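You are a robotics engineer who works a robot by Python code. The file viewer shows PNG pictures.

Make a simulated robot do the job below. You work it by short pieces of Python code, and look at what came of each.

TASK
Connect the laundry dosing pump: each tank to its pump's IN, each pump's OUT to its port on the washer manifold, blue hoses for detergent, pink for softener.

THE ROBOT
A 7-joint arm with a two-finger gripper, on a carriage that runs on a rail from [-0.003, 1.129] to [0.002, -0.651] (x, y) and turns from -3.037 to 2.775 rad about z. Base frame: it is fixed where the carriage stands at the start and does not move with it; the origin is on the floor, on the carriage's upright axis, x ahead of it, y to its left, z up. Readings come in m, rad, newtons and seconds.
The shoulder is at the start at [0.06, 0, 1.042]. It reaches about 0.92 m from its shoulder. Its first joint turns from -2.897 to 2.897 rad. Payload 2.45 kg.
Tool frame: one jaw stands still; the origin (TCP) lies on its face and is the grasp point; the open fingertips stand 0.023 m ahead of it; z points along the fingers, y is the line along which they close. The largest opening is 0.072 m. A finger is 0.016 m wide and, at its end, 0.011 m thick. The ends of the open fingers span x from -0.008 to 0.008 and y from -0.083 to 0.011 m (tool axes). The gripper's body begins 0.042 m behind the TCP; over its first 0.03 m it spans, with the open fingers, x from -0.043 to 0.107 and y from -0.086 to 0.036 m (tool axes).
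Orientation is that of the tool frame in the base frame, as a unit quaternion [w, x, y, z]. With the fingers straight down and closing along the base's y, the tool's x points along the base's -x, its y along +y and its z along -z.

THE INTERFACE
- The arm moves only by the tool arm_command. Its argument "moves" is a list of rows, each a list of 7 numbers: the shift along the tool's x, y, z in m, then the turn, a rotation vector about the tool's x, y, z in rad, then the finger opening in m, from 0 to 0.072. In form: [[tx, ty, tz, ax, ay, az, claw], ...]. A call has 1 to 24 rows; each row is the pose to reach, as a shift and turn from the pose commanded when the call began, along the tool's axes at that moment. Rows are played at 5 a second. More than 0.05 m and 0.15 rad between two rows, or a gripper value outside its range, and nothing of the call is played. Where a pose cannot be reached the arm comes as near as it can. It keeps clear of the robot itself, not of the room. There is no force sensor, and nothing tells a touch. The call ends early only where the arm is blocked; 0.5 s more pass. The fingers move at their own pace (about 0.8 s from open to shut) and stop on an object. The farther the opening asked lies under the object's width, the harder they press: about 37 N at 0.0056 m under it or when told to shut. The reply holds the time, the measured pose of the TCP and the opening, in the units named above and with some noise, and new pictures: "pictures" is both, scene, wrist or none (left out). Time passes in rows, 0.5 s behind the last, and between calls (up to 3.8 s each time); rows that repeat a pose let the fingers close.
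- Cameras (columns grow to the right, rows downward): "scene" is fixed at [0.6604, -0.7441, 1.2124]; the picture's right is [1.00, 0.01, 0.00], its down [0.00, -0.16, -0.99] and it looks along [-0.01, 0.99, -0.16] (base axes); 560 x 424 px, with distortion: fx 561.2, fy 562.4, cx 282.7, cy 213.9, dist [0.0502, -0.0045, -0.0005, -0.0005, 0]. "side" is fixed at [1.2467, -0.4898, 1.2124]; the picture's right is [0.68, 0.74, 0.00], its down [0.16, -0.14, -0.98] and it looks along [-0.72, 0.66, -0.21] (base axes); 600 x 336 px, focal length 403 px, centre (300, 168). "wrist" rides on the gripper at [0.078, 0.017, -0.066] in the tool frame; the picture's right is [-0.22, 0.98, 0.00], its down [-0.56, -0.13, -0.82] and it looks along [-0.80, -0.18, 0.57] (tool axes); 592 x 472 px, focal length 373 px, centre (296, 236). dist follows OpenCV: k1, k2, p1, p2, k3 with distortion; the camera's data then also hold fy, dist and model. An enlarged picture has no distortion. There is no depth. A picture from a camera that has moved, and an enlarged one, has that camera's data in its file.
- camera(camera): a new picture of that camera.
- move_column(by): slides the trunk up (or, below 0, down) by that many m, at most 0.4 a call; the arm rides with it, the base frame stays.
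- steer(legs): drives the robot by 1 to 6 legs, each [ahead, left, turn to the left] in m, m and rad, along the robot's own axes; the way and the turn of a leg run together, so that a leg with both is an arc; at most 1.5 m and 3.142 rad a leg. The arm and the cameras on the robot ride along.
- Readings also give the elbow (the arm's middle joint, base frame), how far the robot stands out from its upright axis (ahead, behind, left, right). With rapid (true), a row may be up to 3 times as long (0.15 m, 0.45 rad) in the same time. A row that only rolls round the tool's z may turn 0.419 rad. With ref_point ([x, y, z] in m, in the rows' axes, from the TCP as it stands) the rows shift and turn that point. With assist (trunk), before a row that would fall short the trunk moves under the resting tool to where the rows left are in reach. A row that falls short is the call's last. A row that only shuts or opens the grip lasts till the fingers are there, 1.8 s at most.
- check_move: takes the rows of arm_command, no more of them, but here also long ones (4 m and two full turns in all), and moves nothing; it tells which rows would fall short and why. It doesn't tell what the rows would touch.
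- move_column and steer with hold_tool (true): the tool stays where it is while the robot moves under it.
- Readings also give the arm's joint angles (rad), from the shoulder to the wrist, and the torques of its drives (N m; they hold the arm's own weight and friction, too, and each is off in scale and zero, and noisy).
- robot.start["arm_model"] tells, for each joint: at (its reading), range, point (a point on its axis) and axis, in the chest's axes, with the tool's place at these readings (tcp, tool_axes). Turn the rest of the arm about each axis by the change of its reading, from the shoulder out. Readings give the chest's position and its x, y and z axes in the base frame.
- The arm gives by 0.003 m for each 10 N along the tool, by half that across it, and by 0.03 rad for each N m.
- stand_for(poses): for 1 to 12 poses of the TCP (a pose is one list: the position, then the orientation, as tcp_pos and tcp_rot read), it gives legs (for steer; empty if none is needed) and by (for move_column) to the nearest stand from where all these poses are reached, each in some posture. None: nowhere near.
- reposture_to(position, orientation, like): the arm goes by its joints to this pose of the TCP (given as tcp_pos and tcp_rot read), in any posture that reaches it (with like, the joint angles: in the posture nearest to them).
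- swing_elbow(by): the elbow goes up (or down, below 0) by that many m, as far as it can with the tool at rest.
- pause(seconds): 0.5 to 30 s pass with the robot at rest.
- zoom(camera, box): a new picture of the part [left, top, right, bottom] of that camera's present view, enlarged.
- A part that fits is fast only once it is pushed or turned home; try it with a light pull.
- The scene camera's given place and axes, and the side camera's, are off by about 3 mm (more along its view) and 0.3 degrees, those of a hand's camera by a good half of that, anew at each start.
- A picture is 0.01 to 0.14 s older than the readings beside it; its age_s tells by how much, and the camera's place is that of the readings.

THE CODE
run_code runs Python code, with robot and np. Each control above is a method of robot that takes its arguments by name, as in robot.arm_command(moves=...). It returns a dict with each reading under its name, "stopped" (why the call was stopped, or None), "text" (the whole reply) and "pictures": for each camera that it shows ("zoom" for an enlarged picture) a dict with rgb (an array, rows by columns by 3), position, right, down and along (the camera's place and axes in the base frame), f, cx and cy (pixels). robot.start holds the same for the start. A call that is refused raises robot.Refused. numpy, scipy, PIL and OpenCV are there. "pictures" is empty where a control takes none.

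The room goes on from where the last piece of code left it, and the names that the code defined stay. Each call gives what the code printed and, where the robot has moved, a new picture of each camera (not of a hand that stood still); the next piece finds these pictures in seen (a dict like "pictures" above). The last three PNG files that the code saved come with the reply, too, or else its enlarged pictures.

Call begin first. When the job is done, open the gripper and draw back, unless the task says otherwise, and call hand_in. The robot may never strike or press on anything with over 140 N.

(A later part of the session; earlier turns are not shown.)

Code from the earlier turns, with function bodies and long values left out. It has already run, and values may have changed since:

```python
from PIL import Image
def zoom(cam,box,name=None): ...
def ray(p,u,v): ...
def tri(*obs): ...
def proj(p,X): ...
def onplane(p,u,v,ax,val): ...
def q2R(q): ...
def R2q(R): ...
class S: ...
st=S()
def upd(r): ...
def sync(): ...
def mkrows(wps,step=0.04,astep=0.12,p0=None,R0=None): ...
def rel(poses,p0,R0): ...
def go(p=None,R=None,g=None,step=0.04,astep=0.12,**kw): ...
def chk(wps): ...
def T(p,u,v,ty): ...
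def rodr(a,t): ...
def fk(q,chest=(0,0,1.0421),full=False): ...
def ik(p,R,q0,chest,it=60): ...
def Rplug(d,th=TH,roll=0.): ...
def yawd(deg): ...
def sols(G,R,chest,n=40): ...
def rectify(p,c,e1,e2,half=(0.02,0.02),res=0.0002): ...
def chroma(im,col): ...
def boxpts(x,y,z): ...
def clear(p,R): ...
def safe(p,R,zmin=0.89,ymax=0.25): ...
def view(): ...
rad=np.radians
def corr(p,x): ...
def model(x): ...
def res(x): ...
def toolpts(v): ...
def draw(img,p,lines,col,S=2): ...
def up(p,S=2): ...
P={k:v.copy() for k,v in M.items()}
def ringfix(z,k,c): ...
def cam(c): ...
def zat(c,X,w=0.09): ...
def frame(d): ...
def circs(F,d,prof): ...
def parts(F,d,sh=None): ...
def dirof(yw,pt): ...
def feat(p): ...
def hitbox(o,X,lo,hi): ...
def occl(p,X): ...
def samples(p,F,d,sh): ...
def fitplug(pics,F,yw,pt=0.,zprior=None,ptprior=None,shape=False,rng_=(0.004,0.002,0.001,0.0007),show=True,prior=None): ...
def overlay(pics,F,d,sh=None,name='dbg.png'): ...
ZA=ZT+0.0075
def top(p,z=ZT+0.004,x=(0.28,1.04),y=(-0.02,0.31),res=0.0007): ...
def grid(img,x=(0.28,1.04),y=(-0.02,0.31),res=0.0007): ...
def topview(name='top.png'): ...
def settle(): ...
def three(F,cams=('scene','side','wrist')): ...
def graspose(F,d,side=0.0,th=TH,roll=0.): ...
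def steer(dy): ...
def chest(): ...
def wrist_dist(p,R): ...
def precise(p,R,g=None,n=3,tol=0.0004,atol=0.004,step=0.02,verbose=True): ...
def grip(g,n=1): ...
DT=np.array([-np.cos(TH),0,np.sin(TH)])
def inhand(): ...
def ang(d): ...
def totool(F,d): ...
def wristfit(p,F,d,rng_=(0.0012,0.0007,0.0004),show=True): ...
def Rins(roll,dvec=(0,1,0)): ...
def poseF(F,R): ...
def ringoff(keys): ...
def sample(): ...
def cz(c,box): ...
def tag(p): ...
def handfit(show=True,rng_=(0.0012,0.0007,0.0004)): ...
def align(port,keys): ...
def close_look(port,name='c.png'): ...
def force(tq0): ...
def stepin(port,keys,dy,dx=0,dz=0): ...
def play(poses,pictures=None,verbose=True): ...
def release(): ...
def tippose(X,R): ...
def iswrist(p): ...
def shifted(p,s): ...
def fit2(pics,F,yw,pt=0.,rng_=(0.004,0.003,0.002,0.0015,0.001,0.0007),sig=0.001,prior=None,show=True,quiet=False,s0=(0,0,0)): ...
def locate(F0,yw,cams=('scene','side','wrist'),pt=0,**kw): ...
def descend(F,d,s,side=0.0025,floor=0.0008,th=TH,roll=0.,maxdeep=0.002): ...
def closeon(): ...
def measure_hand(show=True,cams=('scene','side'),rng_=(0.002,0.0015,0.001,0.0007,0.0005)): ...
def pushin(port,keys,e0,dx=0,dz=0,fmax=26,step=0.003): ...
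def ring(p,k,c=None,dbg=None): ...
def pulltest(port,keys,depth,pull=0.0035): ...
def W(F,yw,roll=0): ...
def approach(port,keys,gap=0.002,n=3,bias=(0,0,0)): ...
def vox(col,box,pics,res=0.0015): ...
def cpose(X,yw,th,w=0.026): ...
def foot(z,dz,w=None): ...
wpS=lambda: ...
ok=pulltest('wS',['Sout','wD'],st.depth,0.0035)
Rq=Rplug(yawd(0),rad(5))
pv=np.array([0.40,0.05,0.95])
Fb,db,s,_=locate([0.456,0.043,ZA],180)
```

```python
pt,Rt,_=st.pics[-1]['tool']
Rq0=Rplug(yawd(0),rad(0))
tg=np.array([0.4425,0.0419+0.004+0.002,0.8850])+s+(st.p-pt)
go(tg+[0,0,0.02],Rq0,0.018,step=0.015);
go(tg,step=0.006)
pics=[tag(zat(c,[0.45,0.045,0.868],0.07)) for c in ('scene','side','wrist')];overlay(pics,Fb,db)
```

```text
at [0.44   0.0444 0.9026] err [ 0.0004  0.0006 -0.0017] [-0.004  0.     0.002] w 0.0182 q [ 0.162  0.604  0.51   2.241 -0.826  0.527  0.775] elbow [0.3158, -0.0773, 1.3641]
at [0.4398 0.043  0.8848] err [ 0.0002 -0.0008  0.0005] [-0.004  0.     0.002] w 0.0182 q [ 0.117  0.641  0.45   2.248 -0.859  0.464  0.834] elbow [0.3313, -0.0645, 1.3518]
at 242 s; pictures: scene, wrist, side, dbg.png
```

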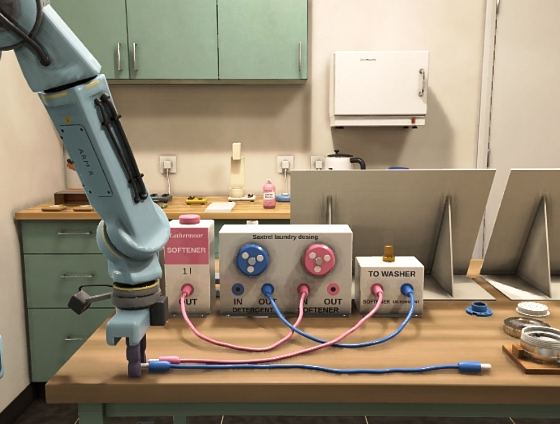

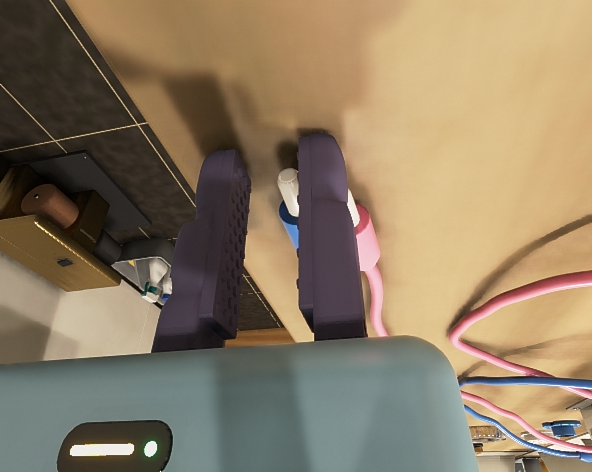

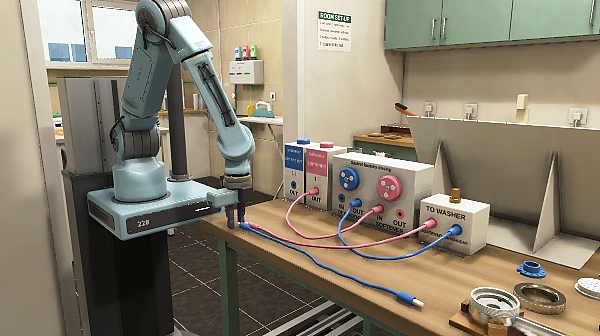

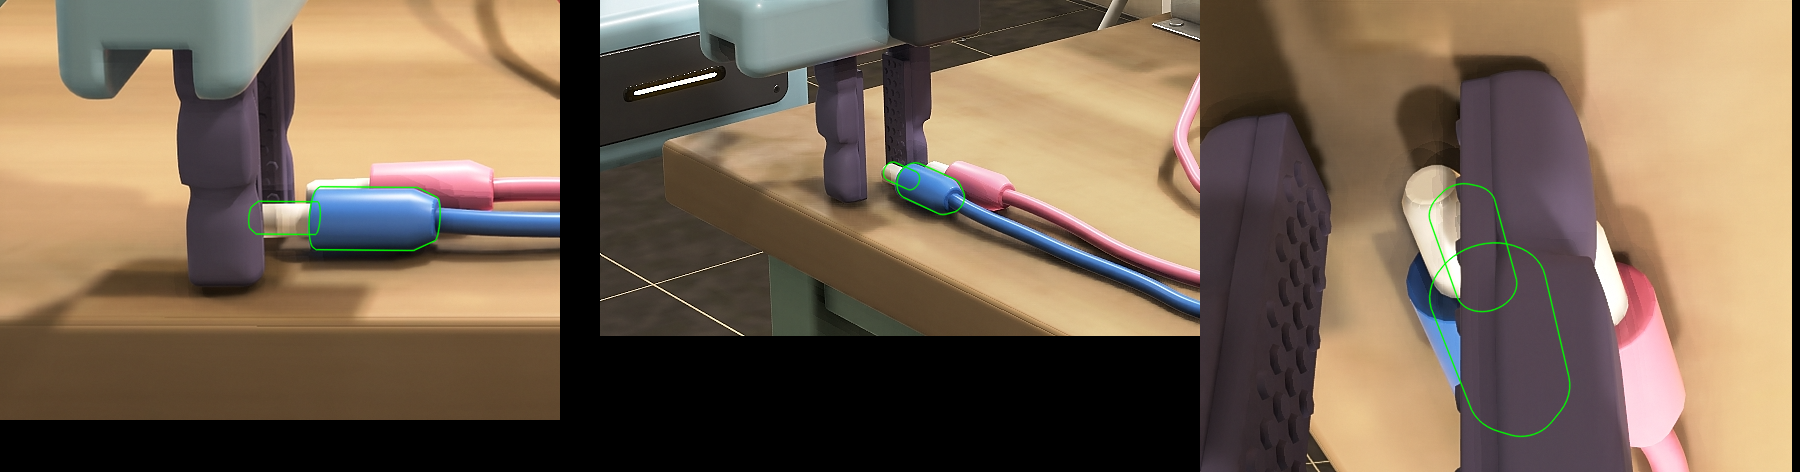

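```python
go(st.p+[0.002,0,0],verbose=False)
grip(0.011);grip(0.004,2)
go(st.p+[-0.008,-0.002,0.0005],step=0.006,verbose=False)
go(st.p+[-0.057,0.002,0],step=0.008)
go(st.p+[0,0,-0.0005],verbose=False)
grip(0.016)
go(st.p+[0,0.002,0],verbose=False)
go(st.p+[-0.005,0,0.06],step=0.015)
go([0.45,0.03,1.0],Rplug(yawd(90),rad(5)),0.028)
F,d,s,_=locate([0.394,0.041,ZA],180,('scene','side'))
topview()
```

```text
width 0.011 tcp [0.4405 0.0432 0.8842]
width 0.0079 tcp [0.4405 0.0432 0.8841]
at [0.3761 0.0426 0.8843] err [-0.0005 -0.0012 -0.0005] [-0.004  0.    -0.   ] w 0.0079 q [-0.012  0.555  0.33   2.445 -0.888  0.278  1.03 ] elbow [0.3033, -0.0323, 1.3735]
width 0.0154 tcp [0.3757 0.0434 0.8828]
at [0.3723 0.0449 0.9435] err [ 0.0007 -0.0009 -0.0008] [-0.004 -0.002 -0.   ] w 0.0154 q [ 0.222  0.424  0.621  2.429 -0.75   0.501  0.806] elbow [0.257, -0.0728, 1.4057]
at [0.4498 0.0294 1.0011] err [-0.0002 -0.0006  0.0011] [0.0004 0.0026 0.0044] w 0.0277 q [ 0.7    0.625  1.155  2.162 -0.951  0.93  -0.929] elbow [0.2726, -0.1819, 1.3712]
F [0.3948 0.0413 0.8676] yaw 179.7 pitch 0.2 wrist shift [0. 0. 0.] n [112, 78] cost 0.36
at 254 s; pictures: scene, wrist, side, dbg.png, top.png
```

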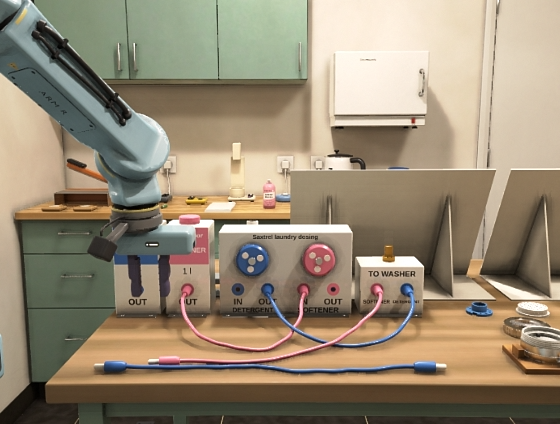

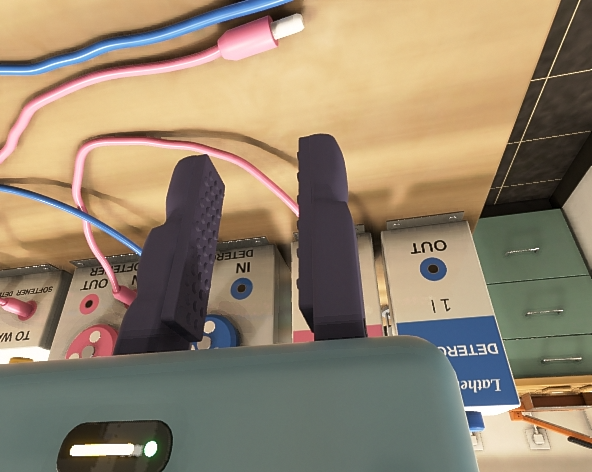

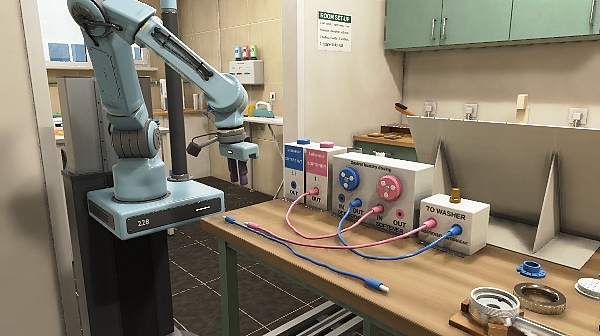

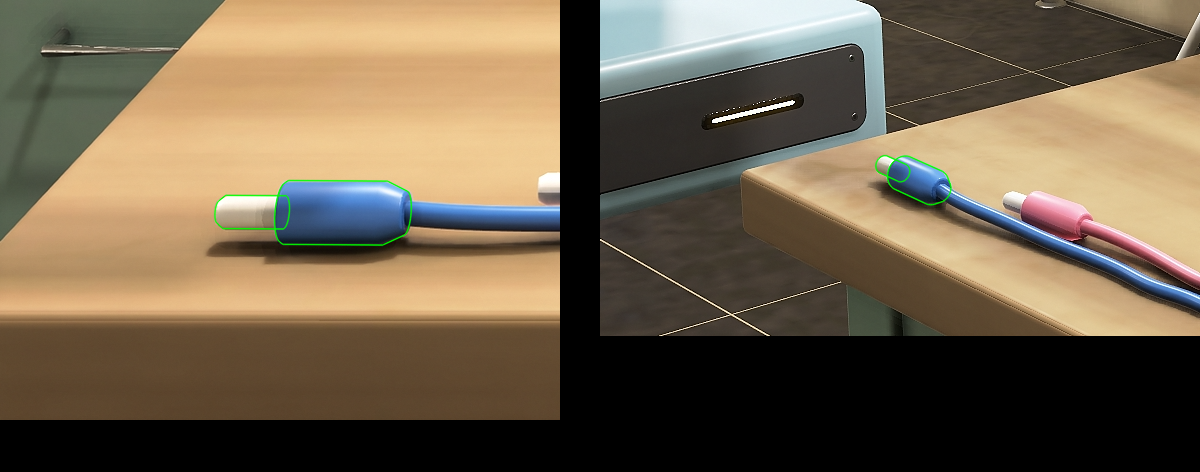

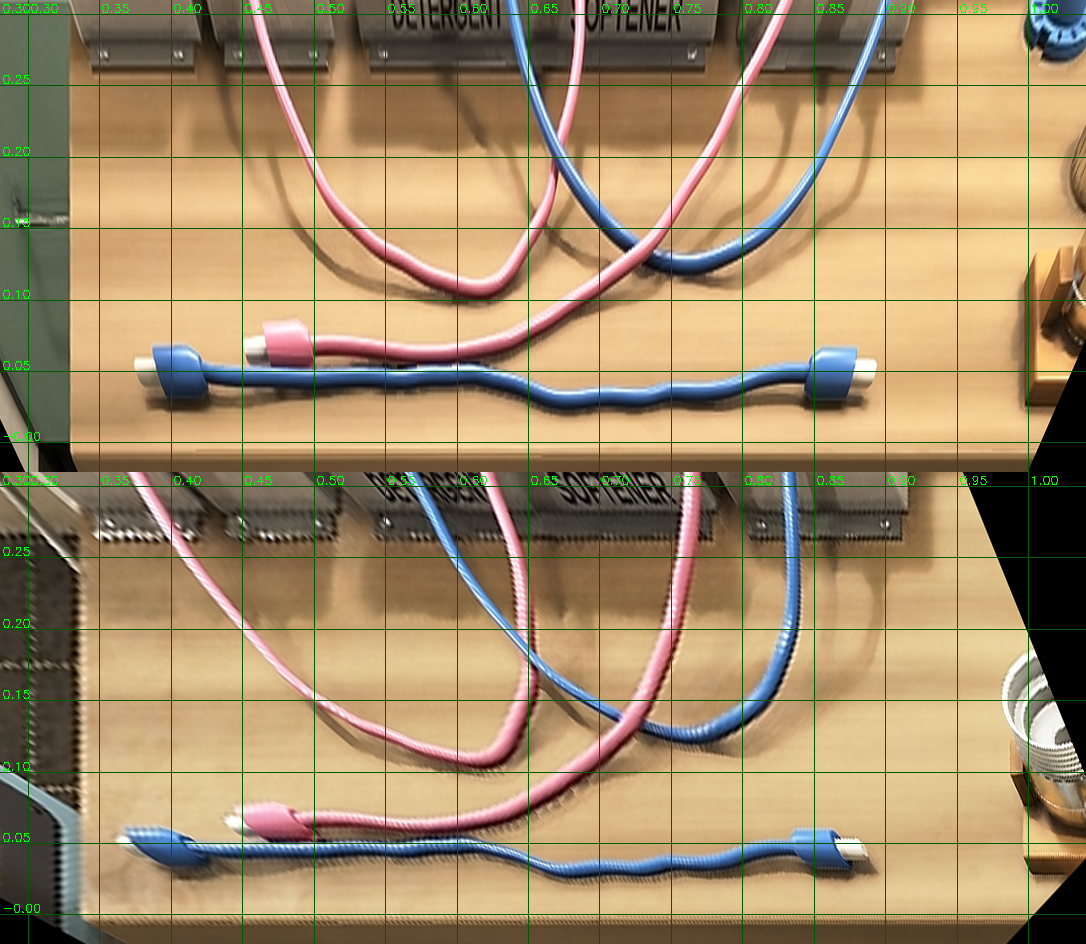

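```python
d0=yawd(np.degrees(ang(d)[0]))
pg,Rg=graspose(F,d0,0.003);print(pg,clear(pg,Rg))
H=dict(F=np.array([-0.0118,-0.0074,0.0284]),d=DT.copy())
wpD=lambda:[W([0.39,0.06,0.935],178),W([0.38,0.12,0.95],165),W([0.372,0.185,0.945],140),W([0.374,0.215,0.93],112),W(P['tD']+[0,-0.052,0.005],92),W(P['tD']+[0,-0.032,0],90)]
for p_,R_,_ in wpD(): print(clear(p_,R_),wrist_dist(p_,R_))
Rm_=Rplug(yawd(140),rad(22))
chk([([0.45,0.03,0.99],Rm_,0.028),(pg+[0,0,0.06],Rg,0.028),(pg,Rg,0.028)]+wpD()+[W(P['tD']+[0,0.012,0],90)])
```

```text
[0.4206 0.0307 0.8845] {'cam': (0.878, 0.0302), 'black': (0.9493, 0.0487), 'blue': (0.9063, 0.1167), 'fing': (0.8611, 0.1138), 'wrist': (0.9488, 0.0756)}
{'cam': (0.9449, 0.0482), 'black': (1.0163, 0.0699), 'blue': (0.9733, 0.1374), 'fing': (0.9281, 0.1353), 'wrist': (1.0158, 0.0958)} 0.4734686263454582
{'cam': (0.9599, 0.08), 'black': (1.0313, 0.1254), 'blue': (0.9883, 0.1876), 'fing': (0.9431, 0.1914), 'wrist': (1.0308, 0.1428)} 0.4674216232811721
{'cam': (0.9549, 0.0977), 'black': (1.0263, 0.181), 'blue': (0.9833, 0.2246), 'fing': (0.9381, 0.2389), 'wrist': (1.0258, 0.1803)} 0.43704526022876417
{'cam': (0.9399, 0.0944), 'black': (1.0113, 0.2015), 'blue': (0.9683, 0.2148), 'fing': (0.9231, 0.2376), 'wrist': (1.0108, 0.1807)} 0.38633718058708244
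{'cam': (0.925, 0.1064), 'black': (0.9964, 0.2152), 'blue': (0.9534, 0.2043), 'fing': (0.9082, 0.23), 'wrist': (0.9959, 0.1828)} 0.3520114343207881
{'cam': (0.92, 0.1266), 'black': (0.9914, 0.2348), 'blue': (0.9484, 0.2216), 'fing': (0.9032, 0.2474), 'wrist': (0.9909, 0.2014)} 0.35692408528033265
every row is in reach
at 254 s; pictures: scene, wrist, side
```

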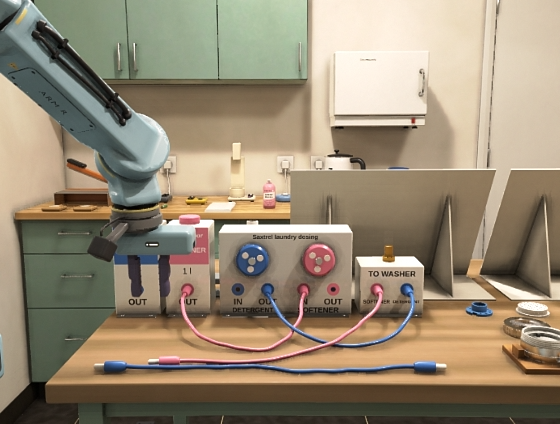

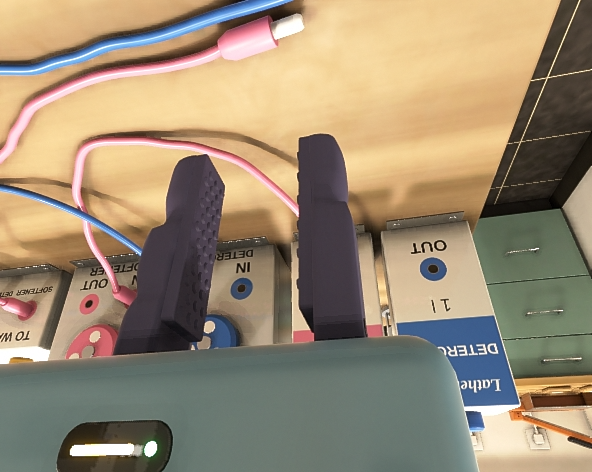

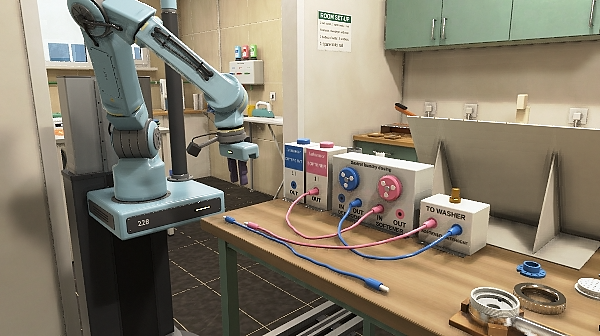

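```python
play(mkrows([([0.45,0.03,0.99],Rm_,0.028),(pg+[0,0,0.06],Rg,0.028)]))
go(pg+[0,0,0.03],step=0.015)
F,d,s,_=locate(F,180)
```

```text
at [0.4198 0.0304 0.9446] err [-0.0008 -0.0003  0.0001] [ 0.0026  0.0004 -0.    ] w 0.0277 q [ 0.607  1.075  1.216  1.965 -1.126  1.656 -2.656] elbow [0.3804, -0.2258, 1.2314]
at [0.4205 0.0289 0.9149] err [-0.0001 -0.0018  0.0004] [ 0.0001  0.0029 -0.0014] w 0.0277 q [ 0.592  1.133  1.178  1.97  -1.164  1.607 -2.618] elbow [0.3914, -0.2299, 1.2064]
F [0.3948 0.0413 0.8676] yaw 179.5 pitch 0.1 wrist shift [-2.5 -0.3 -1. ] n [112, 78, 77] cost 0.47
at 258 s; pictures: scene, wrist, side, dbg.png
```

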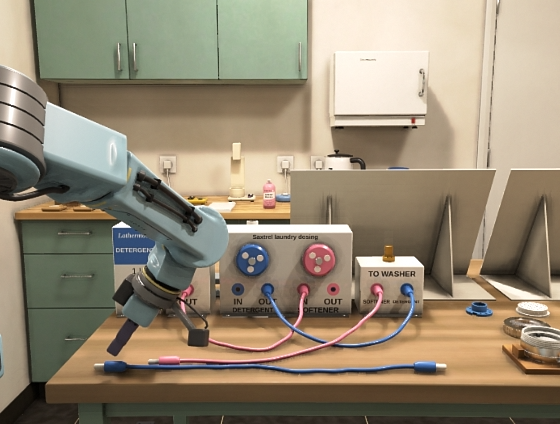

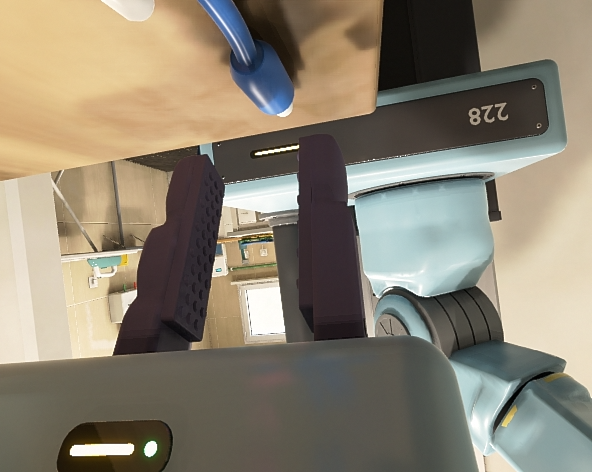

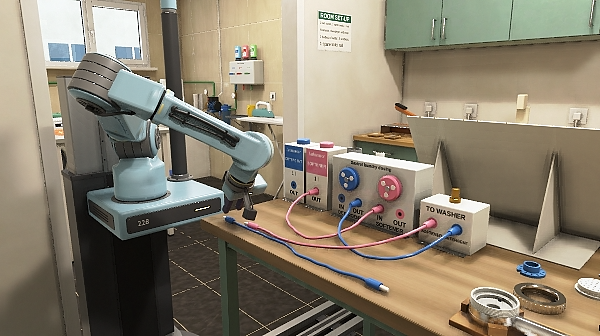

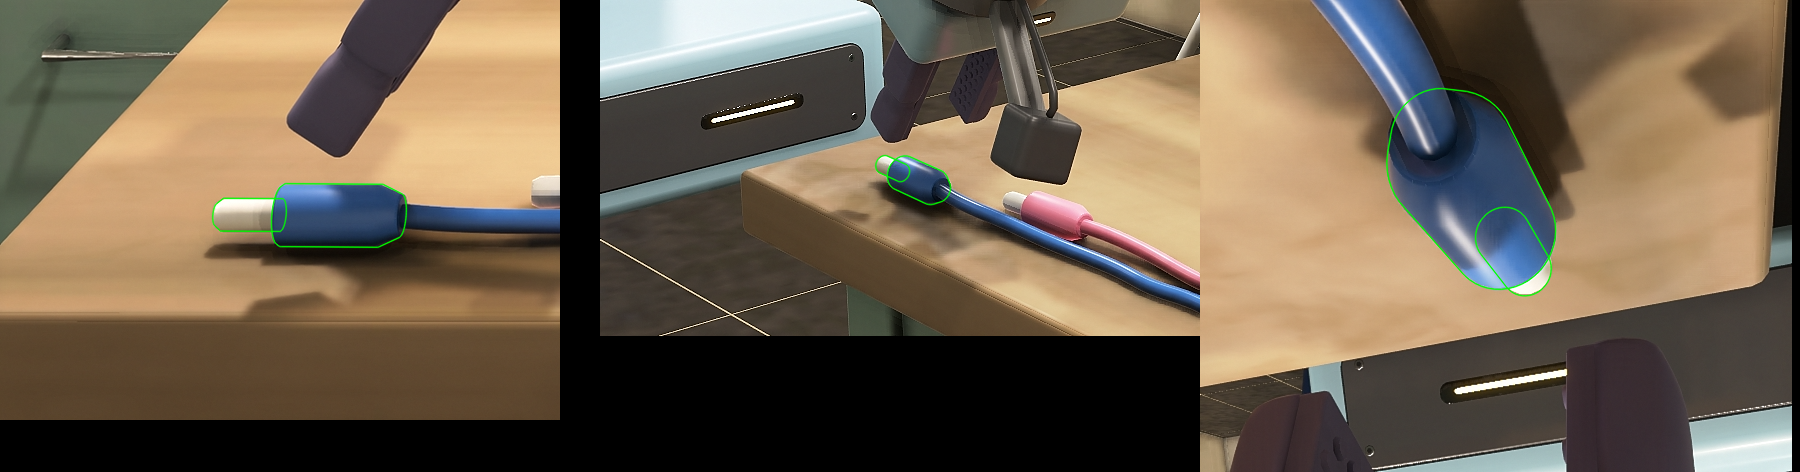

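```python
d0=yawd(np.degrees(ang(d)[0]))
Rg=descend(F,d0,s,floor=0.0006)
closeon()
go(st.p+[0,0,0.045],step=0.012)
Ft,dt=measure_hand()
H['F'],H['d']=Ft,dt
play(mkrows(wpD()[:3],0.012,0.06))
topview()
```

```text
move [ -2.3017   0.3179 -29.6455] rot [-0.0001  0.0009 -0.0011] dz -0.0005658535152130995
at [0.4198 0.0288 0.8863] err [ 0.0015 -0.0022  0.0014] [ 0.0001  0.0004 -0.0013] w 0.0277 q [ 0.574  1.176  1.133  1.976 -1.19   1.552 -2.587] elbow [0.398, -0.2278, 1.192]
width 0.0181 tcp [0.4193 0.0325 0.8837]
width 0.0132 tcp [0.4193 0.0325 0.8837]
at [0.4183 0.0333 0.9296] err [-0.      0.0008 -0.0003] [ 0.0001  0.0004 -0.0013] w 0.0132 q [ 0.599  1.101  1.204  1.976 -1.14   1.627 -2.625] elbow [0.3833, -0.2279, 1.2173]
F [0.3947 0.0388 0.9137] yaw 179.5 pitch -0.8 wrist shift [ 0.2  0.2 -0.6] n [65, 9, 12] cost 0.35
  tool F [-9.8719 -6.7368 26.5854] tip [-22.8508  -6.7192  35.9421] tilt 35.8 lat 0.1
at [0.3867 0.1645 0.9612] err [ 0.001  -0.0002  0.0004] [ 0.0036  0.0021 -0.0044] w 0.0132 q [ 0.515  1.075  1.319  2.094 -0.815  1.035 -1.662] elbow [0.3922, -0.193, 1.2353]
at 267 s; pictures: scene, wrist, side, dbg.png, top.png
```

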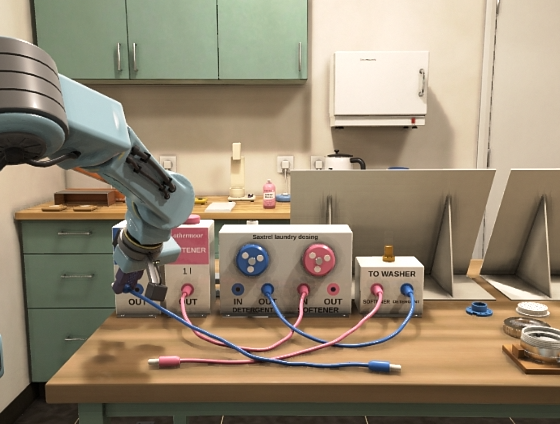

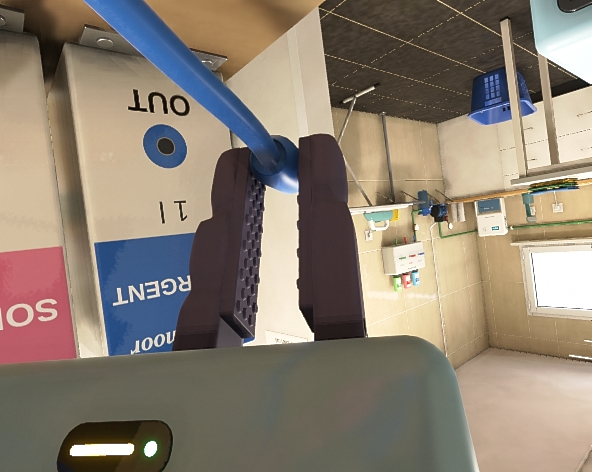

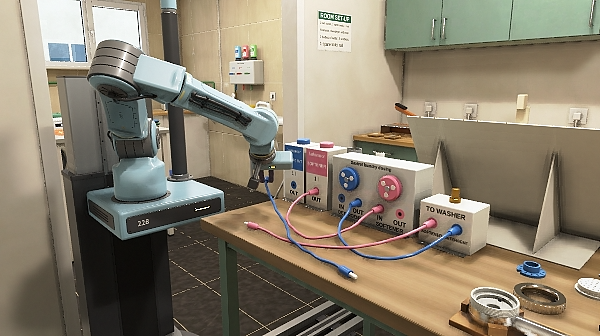

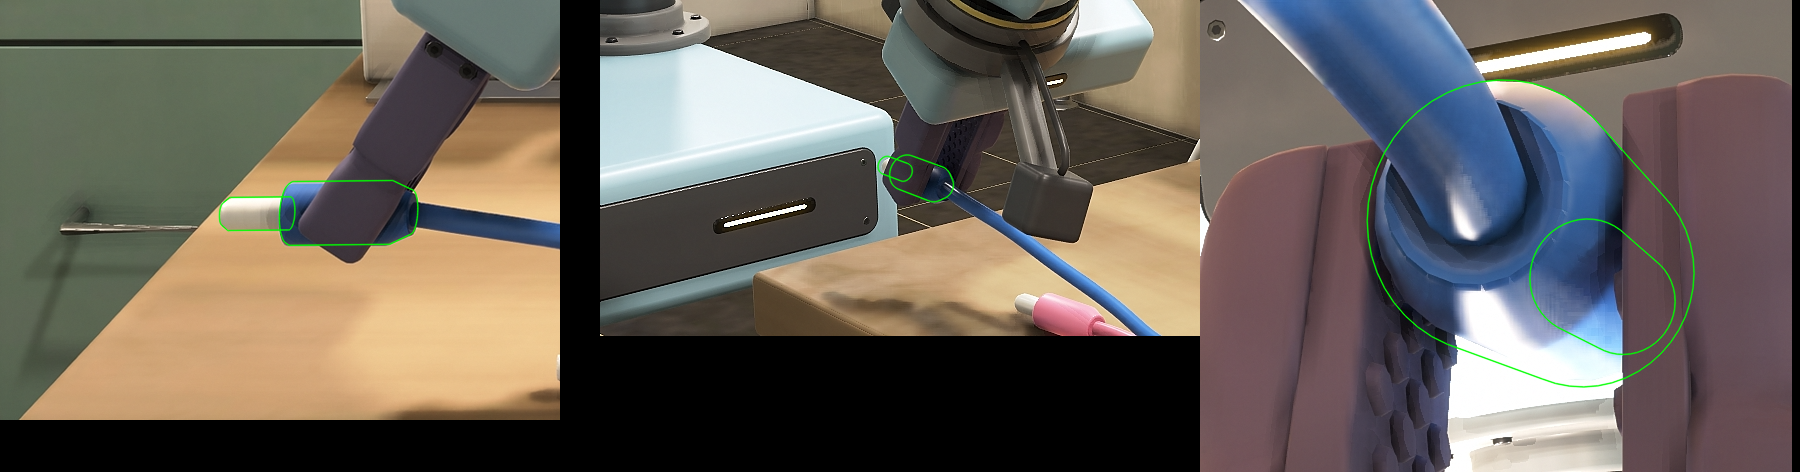

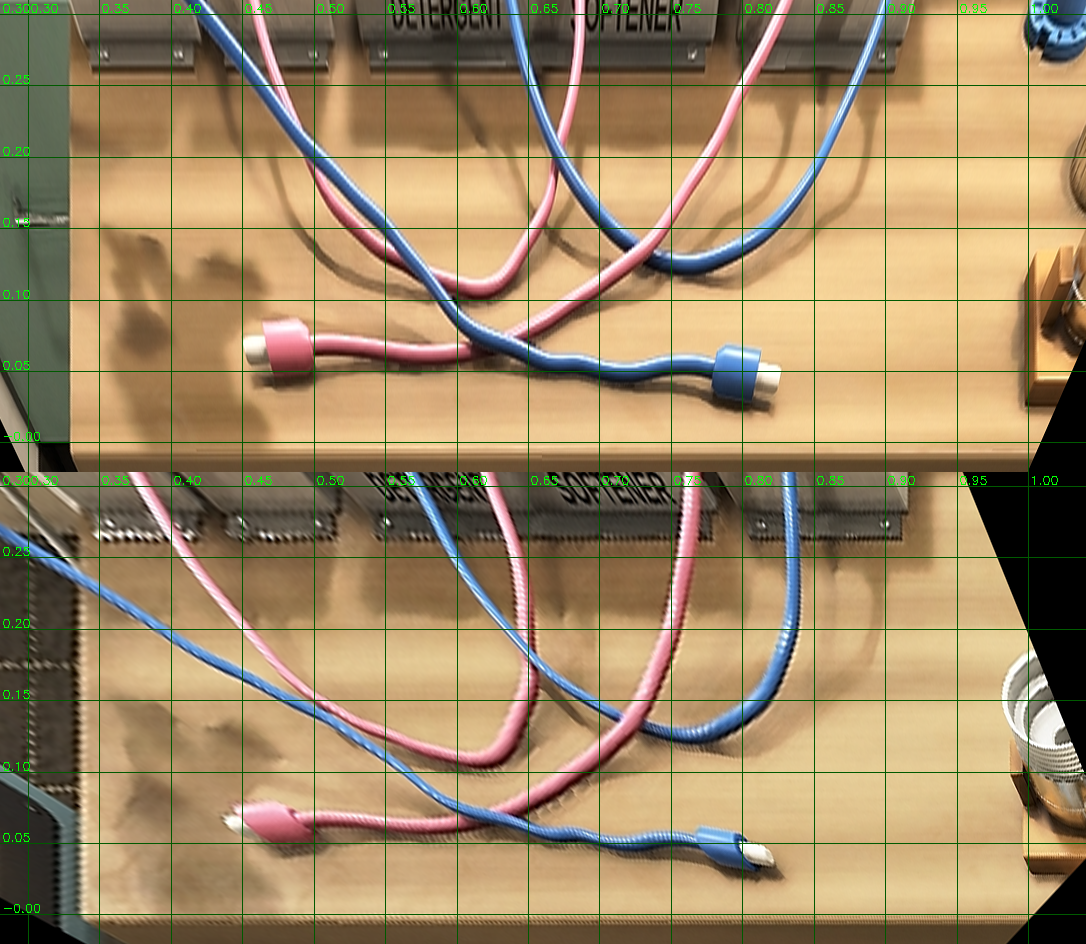

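```python
play(mkrows(wpD()[3:],0.01,0.06))
Ft2,_=handfit()
e=align('tD',['tS','Din'])
a=zat('side',P['tD']+[0,-0.03,0]);Fh,dh=inhand();overlay([a],Fh,dh,name='z.png')
```

```text
at [0.3708 0.2311 0.9249] err [ 0.     0.001 -0.001] [-0.0026 -0.0009 -0.0018] w 0.0132 q [ 0.155  0.721  0.845  2.361 -0.473 -0.077 -0.59 ] elbow [0.349, -0.0692, 1.3378]
F [0.3788 0.2539 0.9083] yaw 89.9 pitch -0.3 n [20] cost 1.21 {}
  in-hand F [-9.8735 -6.7581 26.5948] change [-0.0015 -0.0212  0.0094]
tS tip-port mm [  2.77 -14.63  -0.91] dir [ 0.0018  1.     -0.0046] r 12.08 rms 0.22
Din no ring None
at 271 s; pictures: scene, wrist, side, dbg.png, z.png
```

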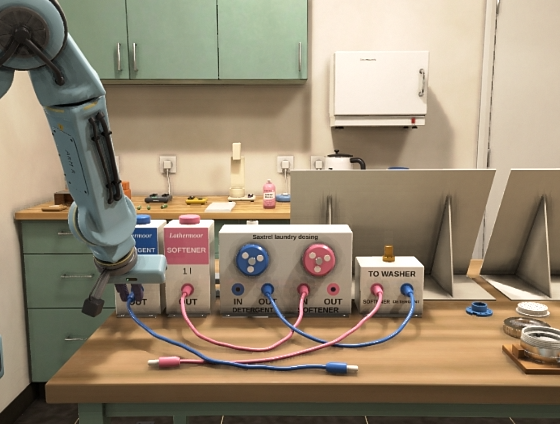

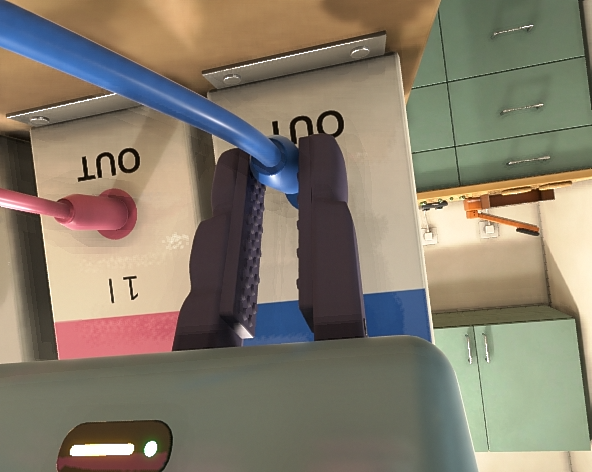

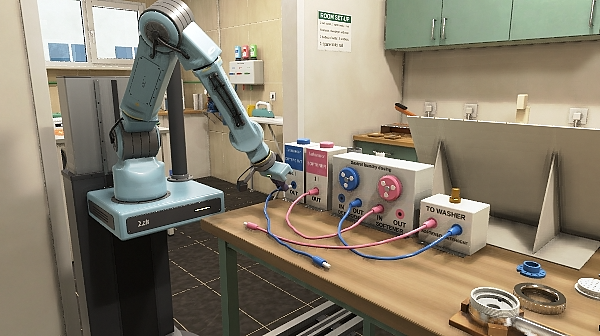

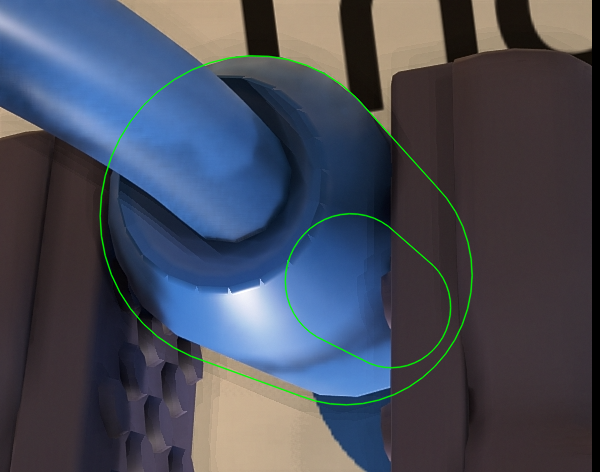

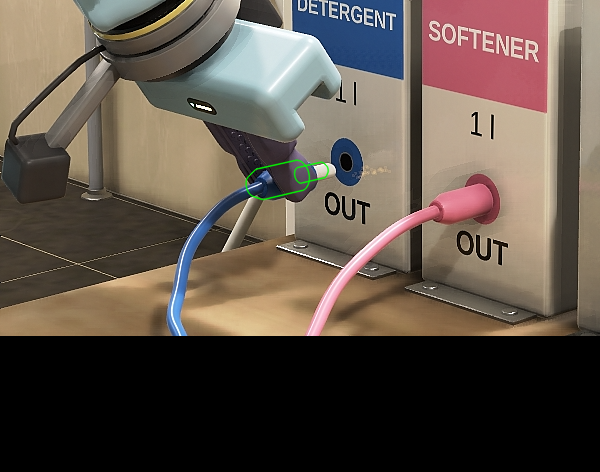

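```python
def handfit2(rng_=(0.001,0.0007,0.0004,0.0003)):
    Fh,dh=inhand();z=zat('wrist',Fh-0.02*dh,0.03);pt,Rt,_=z['tool']
    F0=pt+Rt@H['F'];d_=Rt@H['d'];y0,p0=ang(d_)
    r=fitplug([z],F0,y0,p0,rng_=rng_,prior=lambda x:[(x[3]-y0)/0.001,(x[4]-p0)/0.001,((x[:3]-pt)@Rt[:,1]+0.00745)/0.0002])
    Ft=Rt.T@(r[0]-pt);print('  in-hand F',Ft*1000,'change',(Ft-H['F'])*1000);return Ft
H['F']=H['F']+0.002*H['d']+[0,-0.0005,0]
H['F']=handfit2()
e=approach('tD',['tS'],bias=(0.0004,0,-0.0002));close_look('tD')
tq0=np.array(st.r['joint torques']);print(st.pm-st.p)
```

```text
F [0.3794 0.2571 0.9075] yaw 89.9 pitch -0.2 n [20] cost 0.41 {}
  in-hand F [-12.0153  -7.3338  29.1725] change [-0.521  -0.0992  1.4176]
tS tip-port mm [  3.42 -11.32  -1.77] dir [ 0.0018  1.     -0.0046] r 12.08 rms 0.21
tS tip-port mm [ 0.57 -3.68  0.05] dir [ 0.0005  1.     -0.0036] r 11.97 rms 0.28
approach result [ 0.5666 -3.6767  0.0526]
[-0.0009  0.     -0.0004]
at 271 s; pictures: scene, wrist, side, dbg.png, c.png
```

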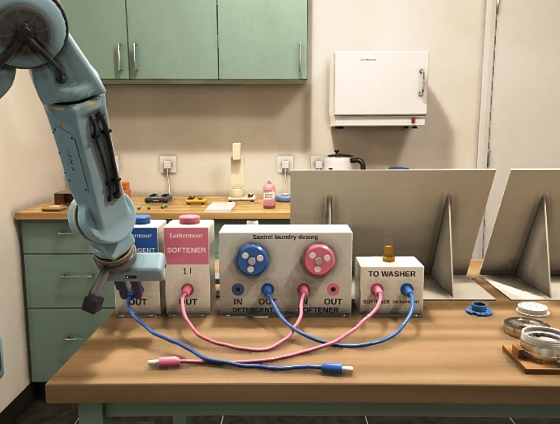

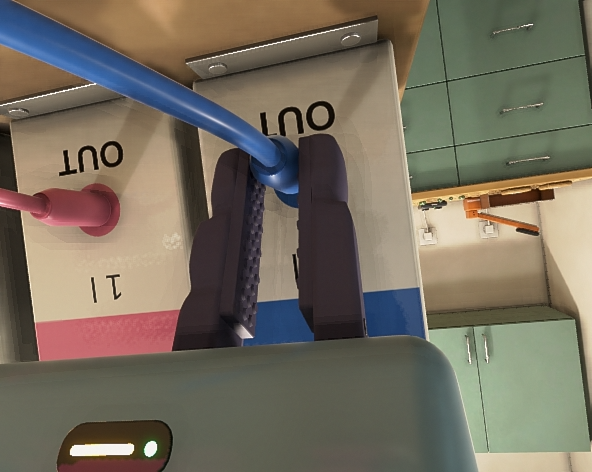

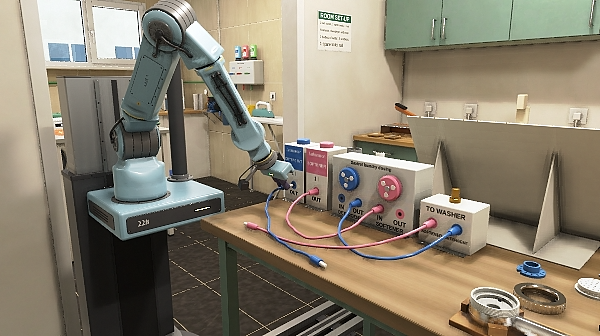

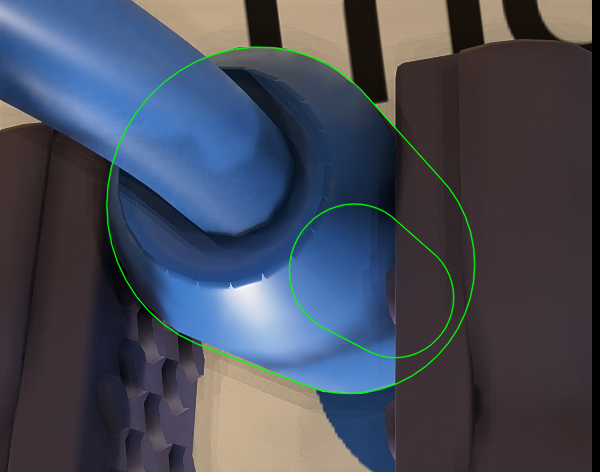

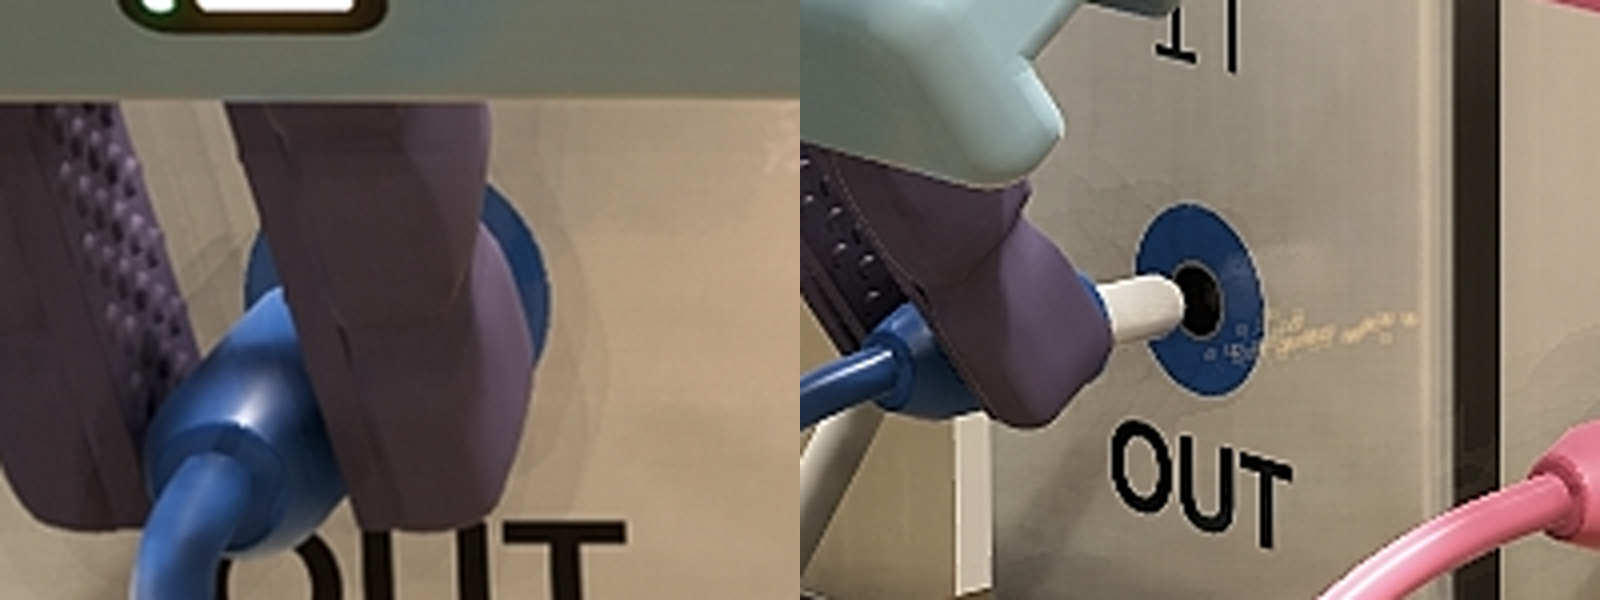

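```python
e=pushin('tD',['tS'],e)
close_look('tD')
```

```text
dy 0.003 read-cmd [ 0.8  0.  -0.8] F [-0.4  0.4 -0.6] dtq [-0.66 -1.1  -0.18  0.22  0.09  0.07  0.12] w 0.0132
tS tip-port mm [ 1.43 -0.61  0.21] dir [ 0.0004  1.     -0.0042] r 12.08 rms 0.34
dy 0.003 read-cmd [ 0.5  1.1 -0.9] F [ 0.7  0.9 -1.3] dtq [-0.3  -0.65  0.09 -0.54  0.    0.18  0.06] w 0.0132
tS tip-port mm [ 0.79  2.74 -0.16] dir [ 0.0004  1.     -0.0037] r 12.03 rms 0.3
dy 0.003 read-cmd [ 0.1  0.  -0.6] F [1.2 0.8 1.1] dtq [ 0.03 -0.99  0.68 -1.16  0.08 -0.08  0.02] w 0.0132
tS tip-port mm [ 0.49  4.77 -0.21] dir [-0.0015  1.     -0.0068] r 12.01 rms 0.28
dy 0.003 read-cmd [ 0.1 -2.  -1. ] F [ 1.6  5.1 -1.4] dtq [-1.38 -0.82  1.13 -1.74 -0.01 -0.41 -0.03] w 0.0132
tS tip-port mm [ 0.69  7.08 -0.34] dir [ 0.0036  1.     -0.007 ] r 12.09 rms 0.3
dy 0.003 read-cmd [ 0.5 -0.4  0. ] F [ 1.   3.3 -0.9] dtq [-0.9  -0.43  0.5  -0.99  0.03 -0.38 -0.03] w 0.0132
tS tip-port mm [ 0.44 10.   -0.24] dir [ 0.0003  1.     -0.0071] r 12.09 rms 0.26
dy 0.003 read-cmd [-1.3 -2.5 -0.5] F [ 2.5  9.5 -7.2] dtq [-2.7   0.05  0.92 -2.04  0.08 -0.43  0.11] w 0.0132
tS tip-port mm [ 0.55 11.34 -0.3 ] dir [ 0.003   1.     -0.0059] r 12.01 rms 0.29
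dy 0.003 read-cmd [ 0.  -4.3  0.7] F [ 2.6 11.8 -2.7] dtq [-3.22 -0.66  2.87 -3.4  -0.07 -1.12  0.01] w 0.0132
tS tip-port mm [ 0.61 12.75 -0.27] dir [ 0.0055  0.9999 -0.0108] r 11.92 rms 0.26
dy 0.003 read-cmd [-0.2 -2.8 -1.6] F [ 1.3 11.  -1.8] dtq [-3.41 -0.82  2.88 -2.74 -0.03 -1.12 -0.07] w 0.0132
tS tip-port mm [ 0.54 16.65 -0.27] dir [ 0.0064  0.9999 -0.0115] r 12.03 rms 0.29
dy 0.003 read-cmd [-0.2 -5.3 -1.6] F [ 1.2 15.7 -2.2] dtq [-4.95 -0.75  4.41 -3.63 -0.07 -1.63  0.  ] w 0.0132
tS tip-port mm [ 0.63 17.21 -0.29] dir [ 0.0069  0.9999 -0.0124] r 12.04 rms 0.3
dy 0.003 read-cmd [-0.2 -8.3 -1.5] F [ 4.2 23.4 -6.8] dtq [-6.24  0.72  5.22 -5.73 -0.1  -2.39  0.  ] w 0.0132
tS tip-port mm [ 0.69 17.26 -0.33] dir [ 0.0068  0.9999 -0.0139] r 12.09 rms 0.29
SEATED
[[-0.6086  0.3763 -0.0681]
 [ 2.7413  0.9007 -0.418 ]
 [ 4.7669  0.7597  0.5563]
 [ 7.0834  5.0642  1.2399]
 [ 9.9998  3.3081  1.3235]
 [11.3446  9.5352  2.9787]
 [12.7486 11.7751  4.5747]
 [16.653  10.9825  3.6703]
 [17.208  15.6879  6.1153]
 [17.2618 23.3969  9.0615]]
at 277 s; pictures: scene, wrist, side, c.png
```

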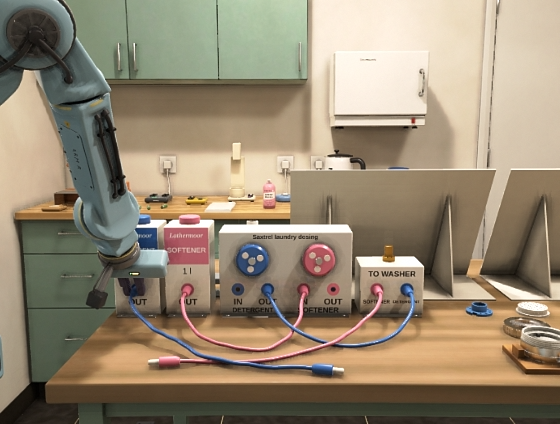

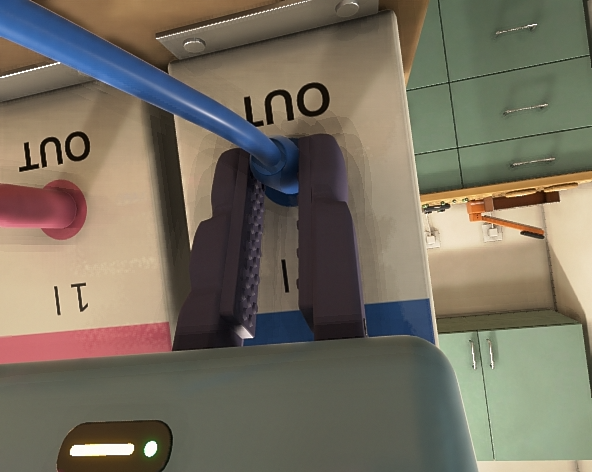

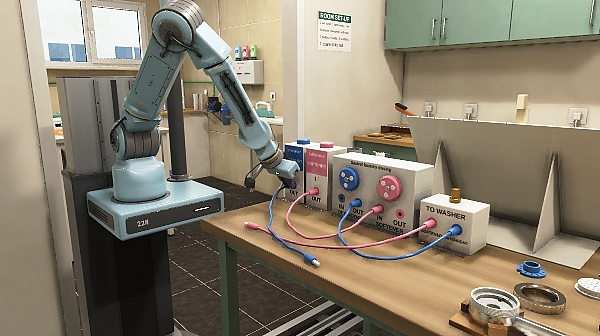

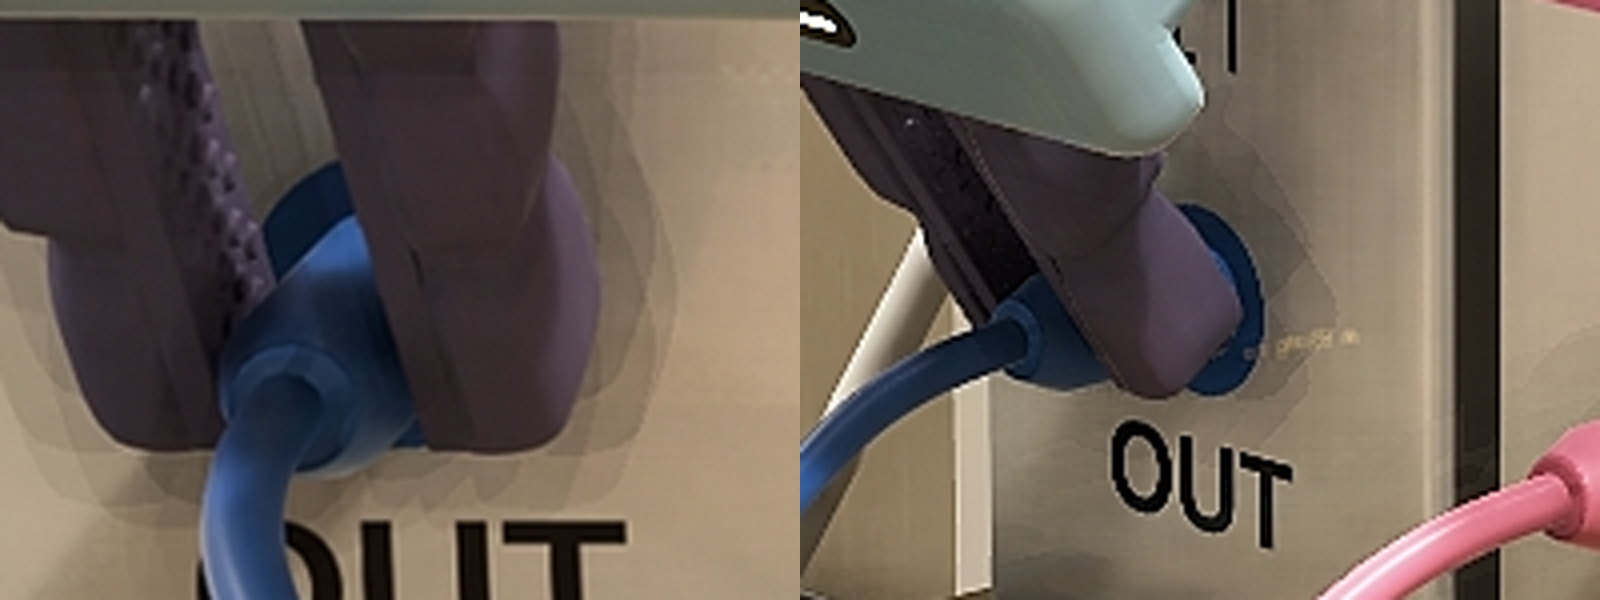

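```python
ok=pulltest('tD',['tS'],st.depth-0.0005,0.003)
if ok:
    release()
    go([0.50,0.08,1.05],Rplug(yawd(50),rad(12),0))
    go([0.62,0.03,1.0],Rplug(yawd(-10),rad(15),0))
    close_look('tD');topview()
```

```text
dy -0.00956150766892705 read-cmd [-0.1  1.1 -1.8] F [-0.   0.6 -0.2] dtq [-0.08  0.37  0.39 -0.19 -0.09  0.06 -0.1 ] w 0.0132
tS tip-port mm [ 0.55 16.96 -0.29] dir [ 0.0001  1.     -0.0047] r 12.1 rms 0.25
dy -0.003 read-cmd [ 0.   3.9 -2. ] F [-0.  -7.1  1.1] dtq [ 2.32 -0.14 -1.81  1.1  -0.09  0.86  0.07] w 0.0132
tS tip-port mm [ 0.4  16.76 -0.29] dir [-0.003   1.      0.0004] r 11.91 rms 0.3
dy 0.0035 read-cmd [-0.1  0.4 -2. ] F [ 0.5 -1.4 -2.1] dtq [ 0.28 -0.49 -1.24  0.42  0.15  0.36  0.14] w 0.0132
tS tip-port mm [ 0.45 16.83 -0.28] dir [-0.0021  1.      0.0003] r 11.92 rms 0.29
PULL moved mm -0.19934092094348044
width 0.0271 tcp [0.3677 0.2568 0.9251]
at [0.3638 0.2098 1.0121] err [-0.001  -0.001   0.0003] [-0.0008 -0.0009  0.0027] w 0.0271 q [ 0.494  0.63   1.253  2.354 -0.485  0.227 -0.651] elbow [0.2966, -0.1378, 1.3713]
at [0.5001 0.081  1.0479] err [ 0.0001  0.001  -0.0021] [-0.0028  0.0002  0.0014] w 0.0271 q [ 0.422  0.452  0.859  1.998 -0.585  0.796 -0.452] elbow [0.2522, -0.1064, 1.4029]
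at [0.6198 0.0306 0.9987] err [-0.0002  0.0006 -0.0013] [-0.0066  0.0027 -0.004 ] w 0.0271 q [ 0.056  0.613  0.33   1.723 -0.681  0.749  0.545] elbow [0.3228, -0.0532, 1.3606]
at 285 s; pictures: scene, wrist, side, c.png, top.png
```

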